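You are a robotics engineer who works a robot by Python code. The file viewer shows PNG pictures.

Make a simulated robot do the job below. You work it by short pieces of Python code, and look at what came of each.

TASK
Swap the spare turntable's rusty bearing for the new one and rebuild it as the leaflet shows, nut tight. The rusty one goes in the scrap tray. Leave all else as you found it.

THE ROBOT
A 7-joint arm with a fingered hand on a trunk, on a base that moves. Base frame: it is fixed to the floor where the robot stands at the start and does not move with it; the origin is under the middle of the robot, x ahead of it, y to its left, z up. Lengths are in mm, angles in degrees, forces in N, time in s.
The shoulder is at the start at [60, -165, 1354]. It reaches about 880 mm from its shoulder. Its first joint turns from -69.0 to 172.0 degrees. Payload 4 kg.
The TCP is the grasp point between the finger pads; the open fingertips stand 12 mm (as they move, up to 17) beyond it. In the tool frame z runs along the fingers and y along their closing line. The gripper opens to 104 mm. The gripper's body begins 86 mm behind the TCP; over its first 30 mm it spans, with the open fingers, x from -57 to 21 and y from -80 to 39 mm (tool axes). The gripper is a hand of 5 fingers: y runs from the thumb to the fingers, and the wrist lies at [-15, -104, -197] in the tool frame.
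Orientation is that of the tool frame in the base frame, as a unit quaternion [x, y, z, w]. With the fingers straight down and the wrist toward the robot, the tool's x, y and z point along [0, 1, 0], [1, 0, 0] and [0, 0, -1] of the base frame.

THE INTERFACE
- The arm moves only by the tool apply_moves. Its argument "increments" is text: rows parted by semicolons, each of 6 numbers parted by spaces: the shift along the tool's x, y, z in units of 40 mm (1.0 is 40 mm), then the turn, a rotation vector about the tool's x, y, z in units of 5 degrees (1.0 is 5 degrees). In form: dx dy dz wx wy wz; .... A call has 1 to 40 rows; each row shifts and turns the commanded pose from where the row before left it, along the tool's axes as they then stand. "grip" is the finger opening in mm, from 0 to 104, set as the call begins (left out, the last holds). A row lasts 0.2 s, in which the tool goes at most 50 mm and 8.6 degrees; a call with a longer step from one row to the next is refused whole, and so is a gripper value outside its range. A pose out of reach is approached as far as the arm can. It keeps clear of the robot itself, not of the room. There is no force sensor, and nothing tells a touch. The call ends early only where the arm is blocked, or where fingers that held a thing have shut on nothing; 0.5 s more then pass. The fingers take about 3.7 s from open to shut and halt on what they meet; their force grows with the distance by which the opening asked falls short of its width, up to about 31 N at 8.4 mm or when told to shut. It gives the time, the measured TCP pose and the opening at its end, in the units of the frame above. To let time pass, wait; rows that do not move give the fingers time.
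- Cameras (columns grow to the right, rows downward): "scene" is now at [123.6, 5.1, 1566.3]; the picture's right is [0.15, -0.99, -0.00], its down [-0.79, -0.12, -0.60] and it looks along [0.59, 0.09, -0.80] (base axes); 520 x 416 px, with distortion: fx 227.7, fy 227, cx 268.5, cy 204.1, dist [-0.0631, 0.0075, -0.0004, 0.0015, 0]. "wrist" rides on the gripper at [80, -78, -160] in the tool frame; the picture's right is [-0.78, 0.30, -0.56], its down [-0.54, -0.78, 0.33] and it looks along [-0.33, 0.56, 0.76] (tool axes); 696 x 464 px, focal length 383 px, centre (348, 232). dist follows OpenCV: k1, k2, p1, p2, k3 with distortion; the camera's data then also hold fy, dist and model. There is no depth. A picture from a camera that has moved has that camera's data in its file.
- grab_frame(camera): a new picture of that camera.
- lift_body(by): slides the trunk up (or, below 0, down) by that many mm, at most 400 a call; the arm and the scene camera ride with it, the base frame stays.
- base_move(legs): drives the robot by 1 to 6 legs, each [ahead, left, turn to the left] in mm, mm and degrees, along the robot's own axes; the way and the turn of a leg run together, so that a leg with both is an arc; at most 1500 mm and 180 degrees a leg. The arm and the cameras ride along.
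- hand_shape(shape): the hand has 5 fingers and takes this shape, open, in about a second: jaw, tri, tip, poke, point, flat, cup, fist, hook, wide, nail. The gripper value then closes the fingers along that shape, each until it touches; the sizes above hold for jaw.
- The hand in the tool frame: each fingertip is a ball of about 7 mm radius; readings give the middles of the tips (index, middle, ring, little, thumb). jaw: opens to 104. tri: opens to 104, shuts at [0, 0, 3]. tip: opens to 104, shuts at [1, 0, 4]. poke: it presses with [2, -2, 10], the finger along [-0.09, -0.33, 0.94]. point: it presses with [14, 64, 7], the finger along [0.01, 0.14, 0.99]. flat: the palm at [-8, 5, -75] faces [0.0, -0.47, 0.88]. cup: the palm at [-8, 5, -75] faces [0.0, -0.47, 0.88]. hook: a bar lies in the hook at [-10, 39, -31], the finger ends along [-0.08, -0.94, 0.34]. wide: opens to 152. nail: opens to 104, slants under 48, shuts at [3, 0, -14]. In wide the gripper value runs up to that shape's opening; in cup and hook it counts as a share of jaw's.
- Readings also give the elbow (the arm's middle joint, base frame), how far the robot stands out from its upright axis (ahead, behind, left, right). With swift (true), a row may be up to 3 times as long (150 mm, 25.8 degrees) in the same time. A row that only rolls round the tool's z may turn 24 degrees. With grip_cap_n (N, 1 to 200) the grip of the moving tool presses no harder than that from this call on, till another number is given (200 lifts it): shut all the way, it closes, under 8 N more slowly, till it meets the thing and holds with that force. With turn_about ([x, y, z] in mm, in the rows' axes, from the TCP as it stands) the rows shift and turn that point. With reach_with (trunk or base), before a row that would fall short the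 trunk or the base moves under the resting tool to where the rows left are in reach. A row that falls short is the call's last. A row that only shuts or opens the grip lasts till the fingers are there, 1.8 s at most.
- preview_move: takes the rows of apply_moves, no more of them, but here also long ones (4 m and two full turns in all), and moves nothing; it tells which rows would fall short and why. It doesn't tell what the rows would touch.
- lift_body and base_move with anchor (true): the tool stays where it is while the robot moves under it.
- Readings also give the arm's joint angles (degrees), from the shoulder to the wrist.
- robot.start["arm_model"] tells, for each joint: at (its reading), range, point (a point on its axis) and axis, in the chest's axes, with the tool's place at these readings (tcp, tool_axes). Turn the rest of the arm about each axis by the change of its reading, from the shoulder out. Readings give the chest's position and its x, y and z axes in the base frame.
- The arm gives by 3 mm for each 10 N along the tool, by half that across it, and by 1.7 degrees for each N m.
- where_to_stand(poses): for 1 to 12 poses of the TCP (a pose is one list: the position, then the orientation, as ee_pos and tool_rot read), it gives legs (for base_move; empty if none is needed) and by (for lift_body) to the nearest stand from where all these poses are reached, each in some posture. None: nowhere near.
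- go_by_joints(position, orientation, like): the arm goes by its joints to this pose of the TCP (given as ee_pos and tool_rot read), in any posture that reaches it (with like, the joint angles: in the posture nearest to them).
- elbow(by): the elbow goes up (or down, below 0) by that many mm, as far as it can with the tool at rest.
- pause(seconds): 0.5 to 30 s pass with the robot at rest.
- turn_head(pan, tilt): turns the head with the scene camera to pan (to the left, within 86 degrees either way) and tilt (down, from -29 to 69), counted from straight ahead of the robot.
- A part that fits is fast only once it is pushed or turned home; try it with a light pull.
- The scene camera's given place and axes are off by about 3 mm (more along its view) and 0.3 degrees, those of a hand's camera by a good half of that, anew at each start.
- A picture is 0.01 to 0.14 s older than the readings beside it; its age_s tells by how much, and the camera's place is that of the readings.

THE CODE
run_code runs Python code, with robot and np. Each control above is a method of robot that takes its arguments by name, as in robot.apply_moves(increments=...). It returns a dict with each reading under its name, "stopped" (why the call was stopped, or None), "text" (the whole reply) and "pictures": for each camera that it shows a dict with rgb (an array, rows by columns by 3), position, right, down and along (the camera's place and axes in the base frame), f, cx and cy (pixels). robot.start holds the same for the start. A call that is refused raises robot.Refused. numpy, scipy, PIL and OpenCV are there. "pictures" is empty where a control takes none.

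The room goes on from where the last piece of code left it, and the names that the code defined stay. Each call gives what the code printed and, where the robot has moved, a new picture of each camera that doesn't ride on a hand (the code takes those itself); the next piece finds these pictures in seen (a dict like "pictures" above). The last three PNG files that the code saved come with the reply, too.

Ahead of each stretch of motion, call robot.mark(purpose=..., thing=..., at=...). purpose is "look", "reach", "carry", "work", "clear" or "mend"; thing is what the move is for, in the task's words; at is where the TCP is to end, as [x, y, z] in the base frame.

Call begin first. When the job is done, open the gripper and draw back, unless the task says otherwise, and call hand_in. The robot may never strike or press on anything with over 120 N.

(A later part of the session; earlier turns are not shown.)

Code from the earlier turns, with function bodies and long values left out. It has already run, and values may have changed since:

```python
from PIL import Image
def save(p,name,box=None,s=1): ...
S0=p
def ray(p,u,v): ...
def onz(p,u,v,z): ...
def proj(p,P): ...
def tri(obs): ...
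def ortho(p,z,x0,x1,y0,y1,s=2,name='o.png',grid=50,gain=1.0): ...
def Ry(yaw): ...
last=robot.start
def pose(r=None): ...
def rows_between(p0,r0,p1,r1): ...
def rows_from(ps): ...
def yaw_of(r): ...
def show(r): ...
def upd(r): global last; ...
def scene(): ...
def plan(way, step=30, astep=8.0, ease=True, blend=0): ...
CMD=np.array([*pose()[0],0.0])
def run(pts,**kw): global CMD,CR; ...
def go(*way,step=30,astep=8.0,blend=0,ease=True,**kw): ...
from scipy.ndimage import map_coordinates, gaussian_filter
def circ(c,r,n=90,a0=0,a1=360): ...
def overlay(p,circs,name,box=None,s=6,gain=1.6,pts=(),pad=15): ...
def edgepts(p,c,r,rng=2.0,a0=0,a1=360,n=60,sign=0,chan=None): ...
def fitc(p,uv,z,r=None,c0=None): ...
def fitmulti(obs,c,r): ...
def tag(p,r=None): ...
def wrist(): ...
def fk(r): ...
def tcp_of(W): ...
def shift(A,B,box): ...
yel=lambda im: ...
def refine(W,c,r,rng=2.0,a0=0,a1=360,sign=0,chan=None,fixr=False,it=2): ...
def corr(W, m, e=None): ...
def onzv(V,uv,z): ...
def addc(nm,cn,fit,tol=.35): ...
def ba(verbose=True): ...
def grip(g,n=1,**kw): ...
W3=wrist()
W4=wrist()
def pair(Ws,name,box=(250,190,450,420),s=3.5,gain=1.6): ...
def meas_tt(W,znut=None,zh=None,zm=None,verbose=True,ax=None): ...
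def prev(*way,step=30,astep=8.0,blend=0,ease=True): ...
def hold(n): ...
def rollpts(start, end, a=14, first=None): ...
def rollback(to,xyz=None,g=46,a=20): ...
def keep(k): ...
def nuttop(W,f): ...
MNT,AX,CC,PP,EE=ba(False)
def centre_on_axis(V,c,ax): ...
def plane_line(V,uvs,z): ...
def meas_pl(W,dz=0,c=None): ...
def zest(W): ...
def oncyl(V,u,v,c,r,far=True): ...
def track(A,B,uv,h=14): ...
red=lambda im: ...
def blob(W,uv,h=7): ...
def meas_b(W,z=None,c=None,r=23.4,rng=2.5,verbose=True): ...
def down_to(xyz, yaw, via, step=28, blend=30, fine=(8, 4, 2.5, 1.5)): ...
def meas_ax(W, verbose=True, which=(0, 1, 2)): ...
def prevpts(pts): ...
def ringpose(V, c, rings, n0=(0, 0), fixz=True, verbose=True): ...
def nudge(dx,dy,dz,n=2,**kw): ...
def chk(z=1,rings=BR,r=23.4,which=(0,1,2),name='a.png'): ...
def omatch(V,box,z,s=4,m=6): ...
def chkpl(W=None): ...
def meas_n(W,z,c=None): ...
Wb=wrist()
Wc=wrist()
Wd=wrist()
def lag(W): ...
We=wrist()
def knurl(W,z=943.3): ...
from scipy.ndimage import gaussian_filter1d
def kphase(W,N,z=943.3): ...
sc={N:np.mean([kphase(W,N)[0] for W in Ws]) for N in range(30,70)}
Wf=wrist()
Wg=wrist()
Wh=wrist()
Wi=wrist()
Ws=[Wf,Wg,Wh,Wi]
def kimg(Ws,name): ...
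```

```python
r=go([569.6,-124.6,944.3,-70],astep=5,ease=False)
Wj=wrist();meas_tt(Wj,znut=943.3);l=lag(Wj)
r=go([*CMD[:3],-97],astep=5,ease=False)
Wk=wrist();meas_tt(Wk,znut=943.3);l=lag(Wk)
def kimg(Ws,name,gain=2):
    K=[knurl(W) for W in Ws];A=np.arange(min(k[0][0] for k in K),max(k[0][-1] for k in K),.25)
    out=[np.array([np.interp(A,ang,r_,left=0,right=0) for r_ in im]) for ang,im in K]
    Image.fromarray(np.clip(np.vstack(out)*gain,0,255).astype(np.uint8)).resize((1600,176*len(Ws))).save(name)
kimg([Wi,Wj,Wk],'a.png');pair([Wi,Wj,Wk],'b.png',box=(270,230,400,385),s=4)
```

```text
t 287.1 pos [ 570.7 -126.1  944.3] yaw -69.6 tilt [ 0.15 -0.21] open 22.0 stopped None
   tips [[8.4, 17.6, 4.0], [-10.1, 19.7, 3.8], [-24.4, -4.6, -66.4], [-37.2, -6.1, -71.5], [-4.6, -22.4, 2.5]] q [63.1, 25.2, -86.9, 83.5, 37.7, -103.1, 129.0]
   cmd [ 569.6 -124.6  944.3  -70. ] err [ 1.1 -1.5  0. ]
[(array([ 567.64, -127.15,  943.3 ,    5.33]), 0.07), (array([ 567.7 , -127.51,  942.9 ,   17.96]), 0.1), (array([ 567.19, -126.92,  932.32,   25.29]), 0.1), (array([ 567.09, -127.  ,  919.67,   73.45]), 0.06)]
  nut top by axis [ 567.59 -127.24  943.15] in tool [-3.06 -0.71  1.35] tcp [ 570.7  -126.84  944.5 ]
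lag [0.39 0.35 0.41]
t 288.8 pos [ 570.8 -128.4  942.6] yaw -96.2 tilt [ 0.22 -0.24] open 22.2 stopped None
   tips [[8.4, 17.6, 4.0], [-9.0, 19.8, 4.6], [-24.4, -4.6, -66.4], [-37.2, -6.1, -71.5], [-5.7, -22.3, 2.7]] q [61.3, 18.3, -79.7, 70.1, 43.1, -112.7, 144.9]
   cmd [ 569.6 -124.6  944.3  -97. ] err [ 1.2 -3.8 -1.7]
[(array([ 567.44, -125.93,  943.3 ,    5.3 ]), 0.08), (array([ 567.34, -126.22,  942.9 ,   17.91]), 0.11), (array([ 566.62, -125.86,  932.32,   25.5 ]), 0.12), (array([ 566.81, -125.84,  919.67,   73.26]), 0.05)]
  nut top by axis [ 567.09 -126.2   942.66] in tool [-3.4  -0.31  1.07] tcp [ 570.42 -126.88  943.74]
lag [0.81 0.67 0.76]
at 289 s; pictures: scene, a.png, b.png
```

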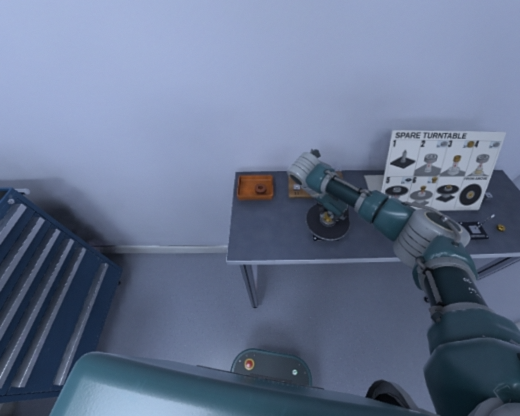

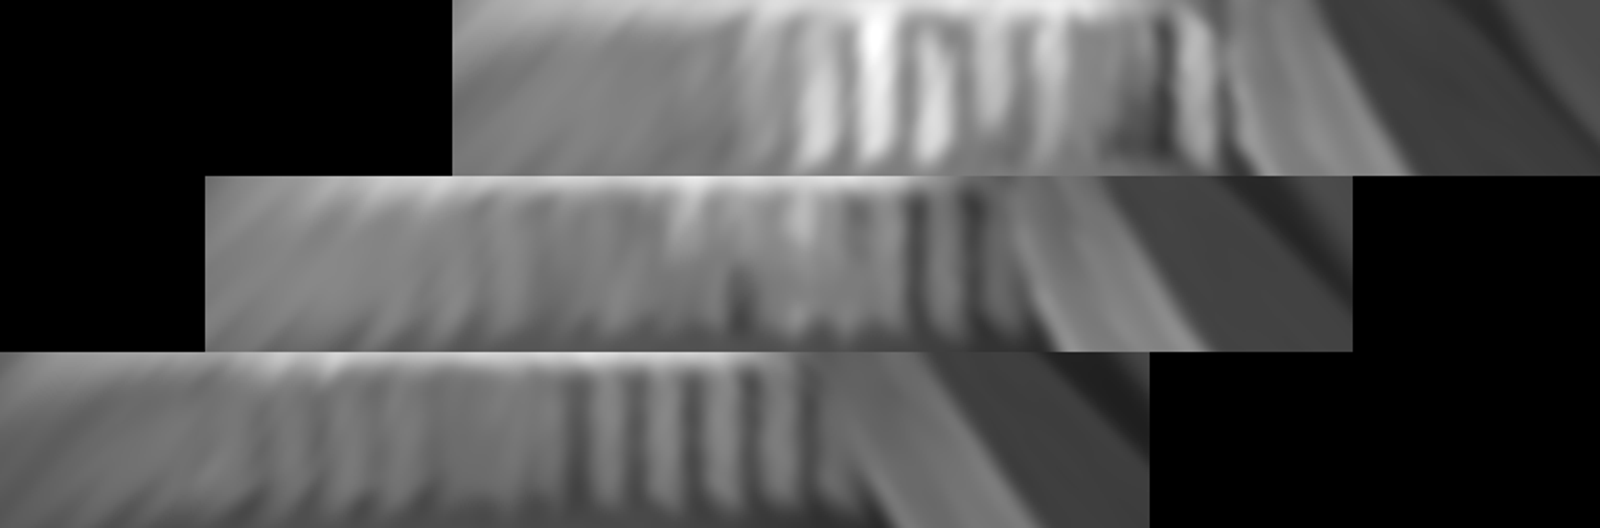

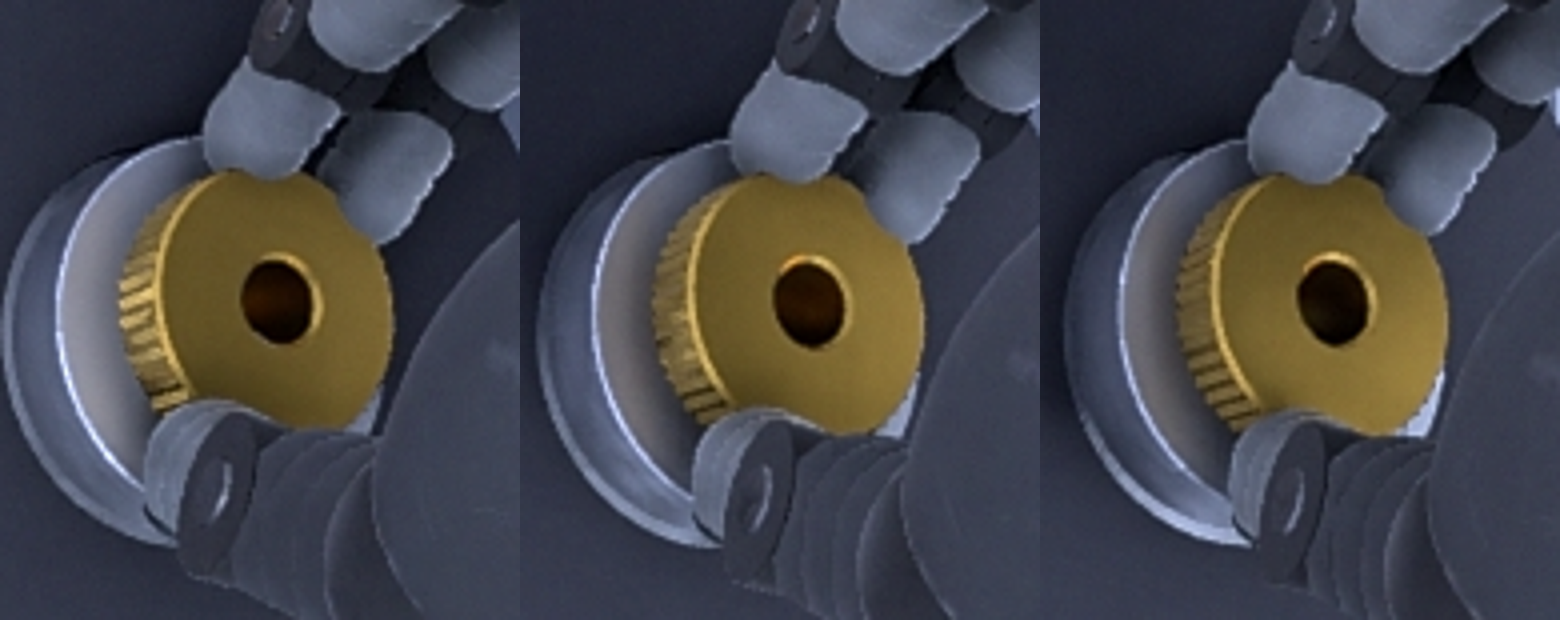

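```python
r=go([*CMD[:3],-108.5],astep=4,ease=False)
Wl=wrist();meas_tt(Wl,znut=943.3);l=lag(Wl)
kimg([Wj,Wk,Wl],'a.png',2.6);pair([Wk,Wl],'b.png',box=(270,230,400,385),s=5)
```

```text
t 289.9 pos [ 572.4 -128.8  943.4] yaw -107.8 tilt [ 0.23 -0.04] open 21.2 stopped None
   tips [[10.5, 16.1, 4.4], [-5.0, 20.3, 4.3], [-24.4, -4.6, -66.4], [-37.2, -6.1, -71.5], [1.1, -22.8, 2.5]] q [60.5, 15.5, -75.6, 63.6, 44.6, -115.5, 151.5]
   cmd [ 569.6 -124.6  944.3 -108.5] err [ 2.8 -4.2 -0.9]
[(array([ 567.9 , -126.3 ,  943.3 ,    5.32]), 0.07), (array([ 567.8 , -126.79,  942.9 ,   17.79]), 0.1), (array([ 567.37, -126.28,  932.32,   25.08]), 0.12), (array([ 567.26, -126.21,  919.67,   72.83]), 0.06)]
  nut top by axis [ 567.42 -126.53  942.52] in tool [-2.75 -0.88  0.41] tcp [ 569.76 -128.21  942.94]
lag [0.67 0.65 0.67]
at 290 s; pictures: scene, a.png, b.png
```

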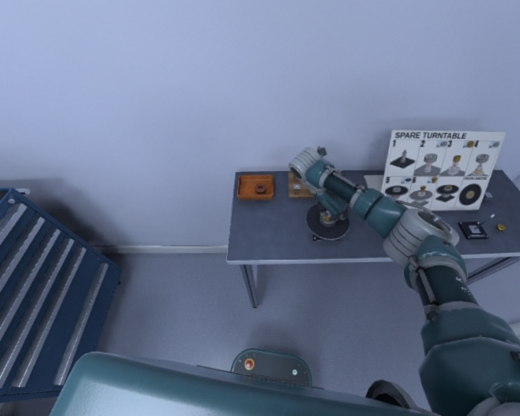

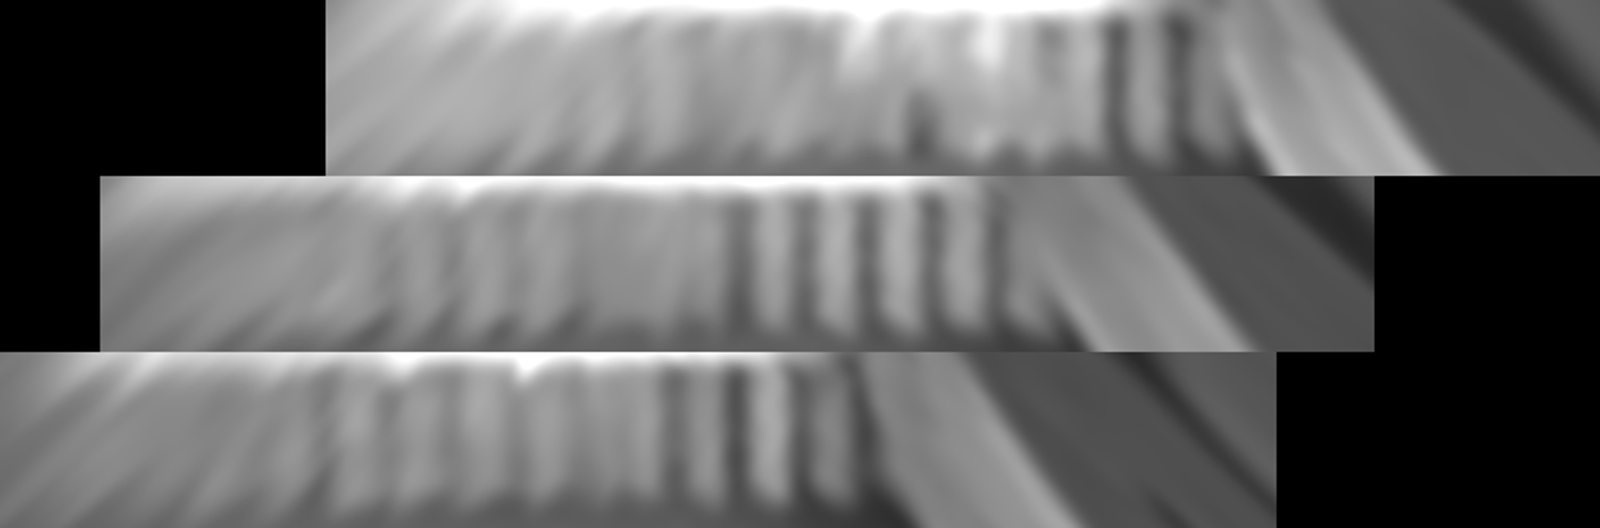

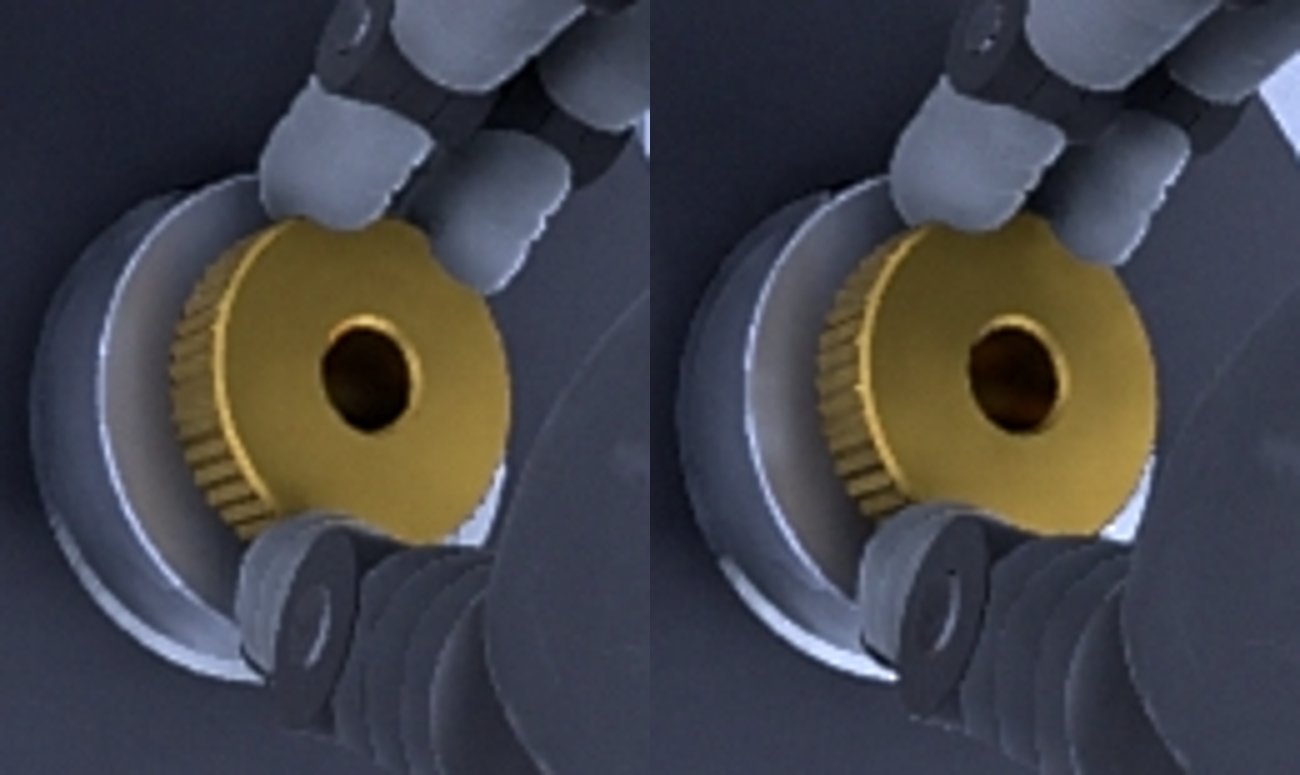

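```python
robot.mark(purpose='clear',thing='nut',at=[440,-270,1080])
grip(52)
Wm=wrist();meas_tt(Wm,znut=943.3)
pts=plan([CMD,[*CMD[:2],985,CMD[3]],[440,-270,1080,-10]],step=24,astep=8,blend=18)
if 'every row' in prevpts(pts):
    run(pts,grip=104)
Wz=wrist();save(Wz,'w.png',None,2)
S=scene()
Image.fromarray(np.vstack([ortho(s_,851,420,900,-860,260,1.3,None,gain=1.3) for s_ in (S0,S)])).save('a.png')
kimg([Wl,Wm],'b.png',2.6)
```

```text
t 291.6 pos [ 568.2 -125.2  942.2] yaw -108.6 tilt [-0.34  0.06] open 53.7 stopped None
   tips [[7.8, 33.1, 3.1], [-8.6, 33.8, 3.9], [-24.8, -7.3, -57.0], [-37.2, -8.1, -62.0], [-1.4, -35.2, 3.7]] q [60.4, 15.1, -75.3, 63.0, 45.1, -115.8, 152.0]
   cmd [ 569.6 -124.6  944.3 -108.5] err [-1.4 -0.6 -2.1]
[(array([ 568.31, -124.86,  943.3 ,    5.28]), 0.08), (array([ 568.16, -125.18,  942.9 ,   17.77]), 0.1), (array([ 567.66, -124.96,  932.32,   25.03]), 0.11), (array([ 567.6 , -124.79,  919.67,   72.81]), 0.06)]
  nut top by axis [ 567.77 -125.12  942.44] in tool [ 0.68  0.63 -0.68] tcp [ 567.32 -124.31  941.76]
15 every row is in reach
t 295.1 pos [ 439.4 -270.  1078.2] yaw -10.1 tilt [-0.09 -0.07] open 103.0 stopped None
   tips [[9.1, 55.7, 4.2], [-8.8, 58.7, 4.1], [-24.8, -7.3, -57.0], [-37.2, -8.1, -62.0], [0.6, -58.2, 1.7]] q [86.5, 82.0, -102.9, 133.5, 41.7, -64.8, 74.6]
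   cmd [ 440. -270. 1080.  -10.] err [-0.6  0.  -1.8]
at 295 s; pictures: scene, w.png, a.png, b.png
```

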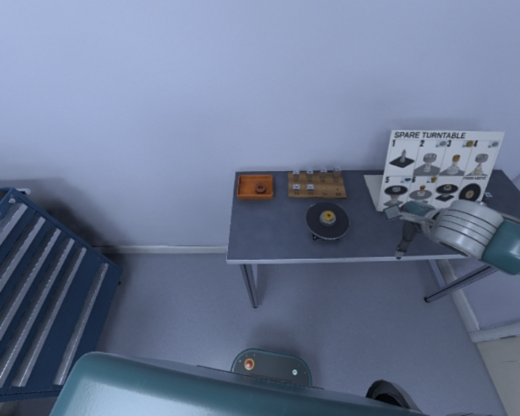

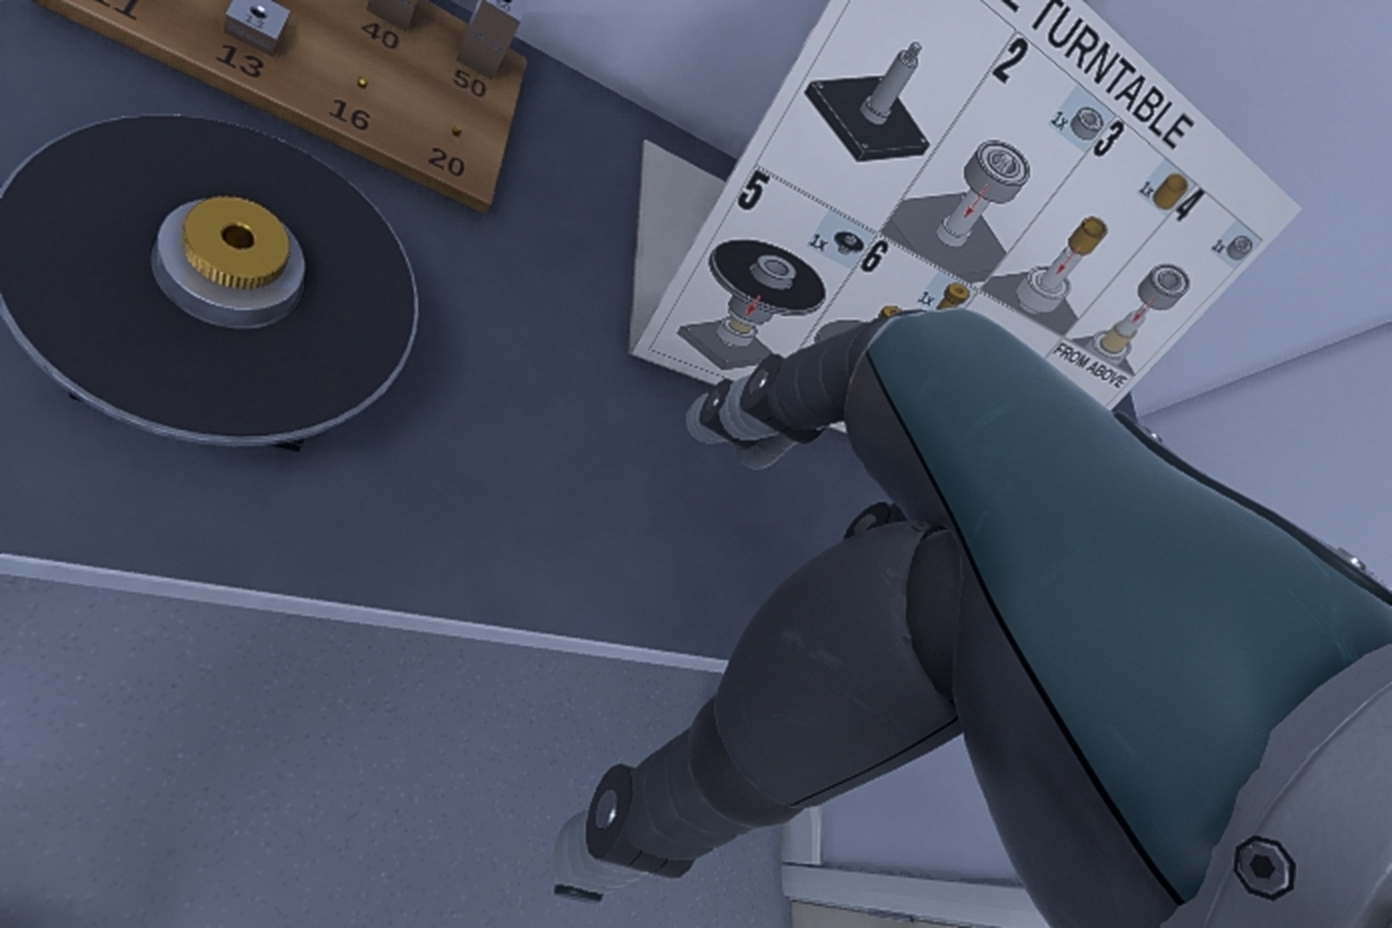

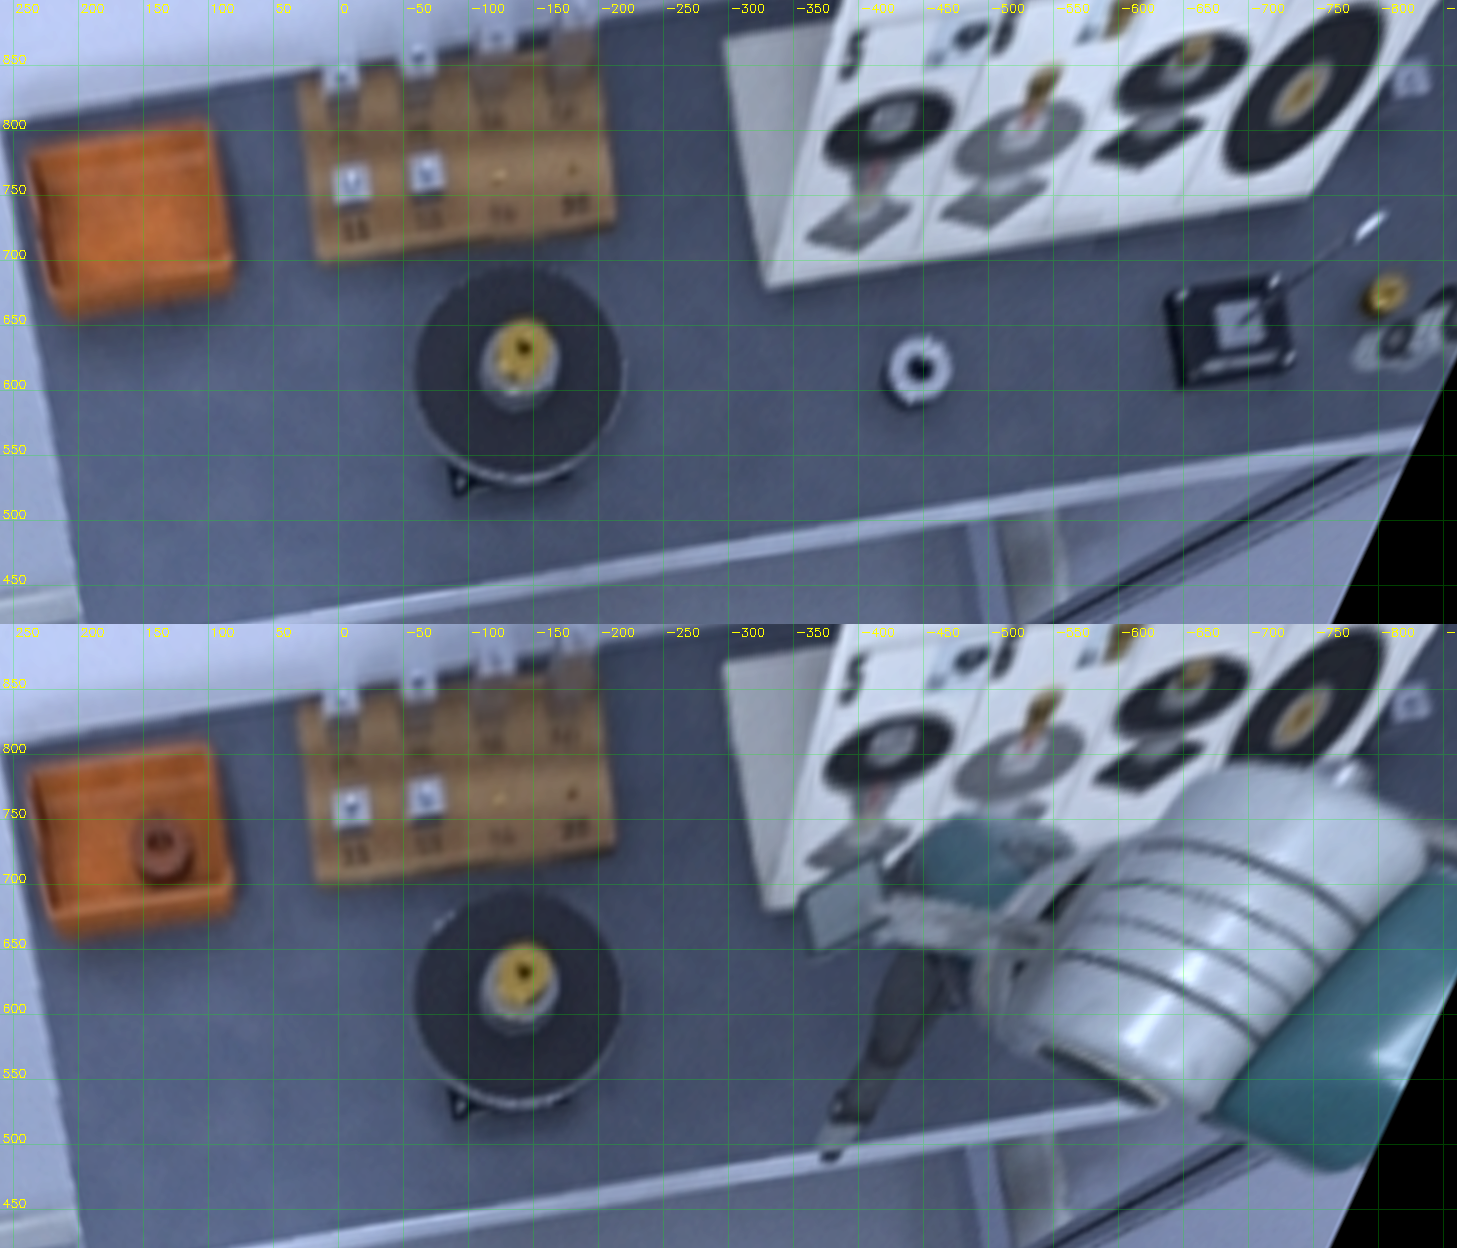

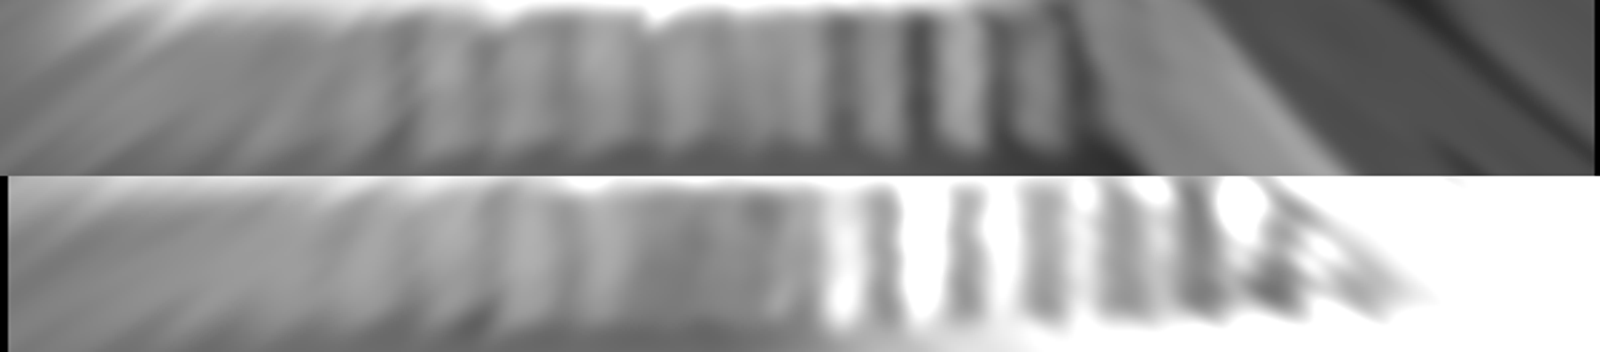

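Request:
hand_in()

```text
Handed in.
```

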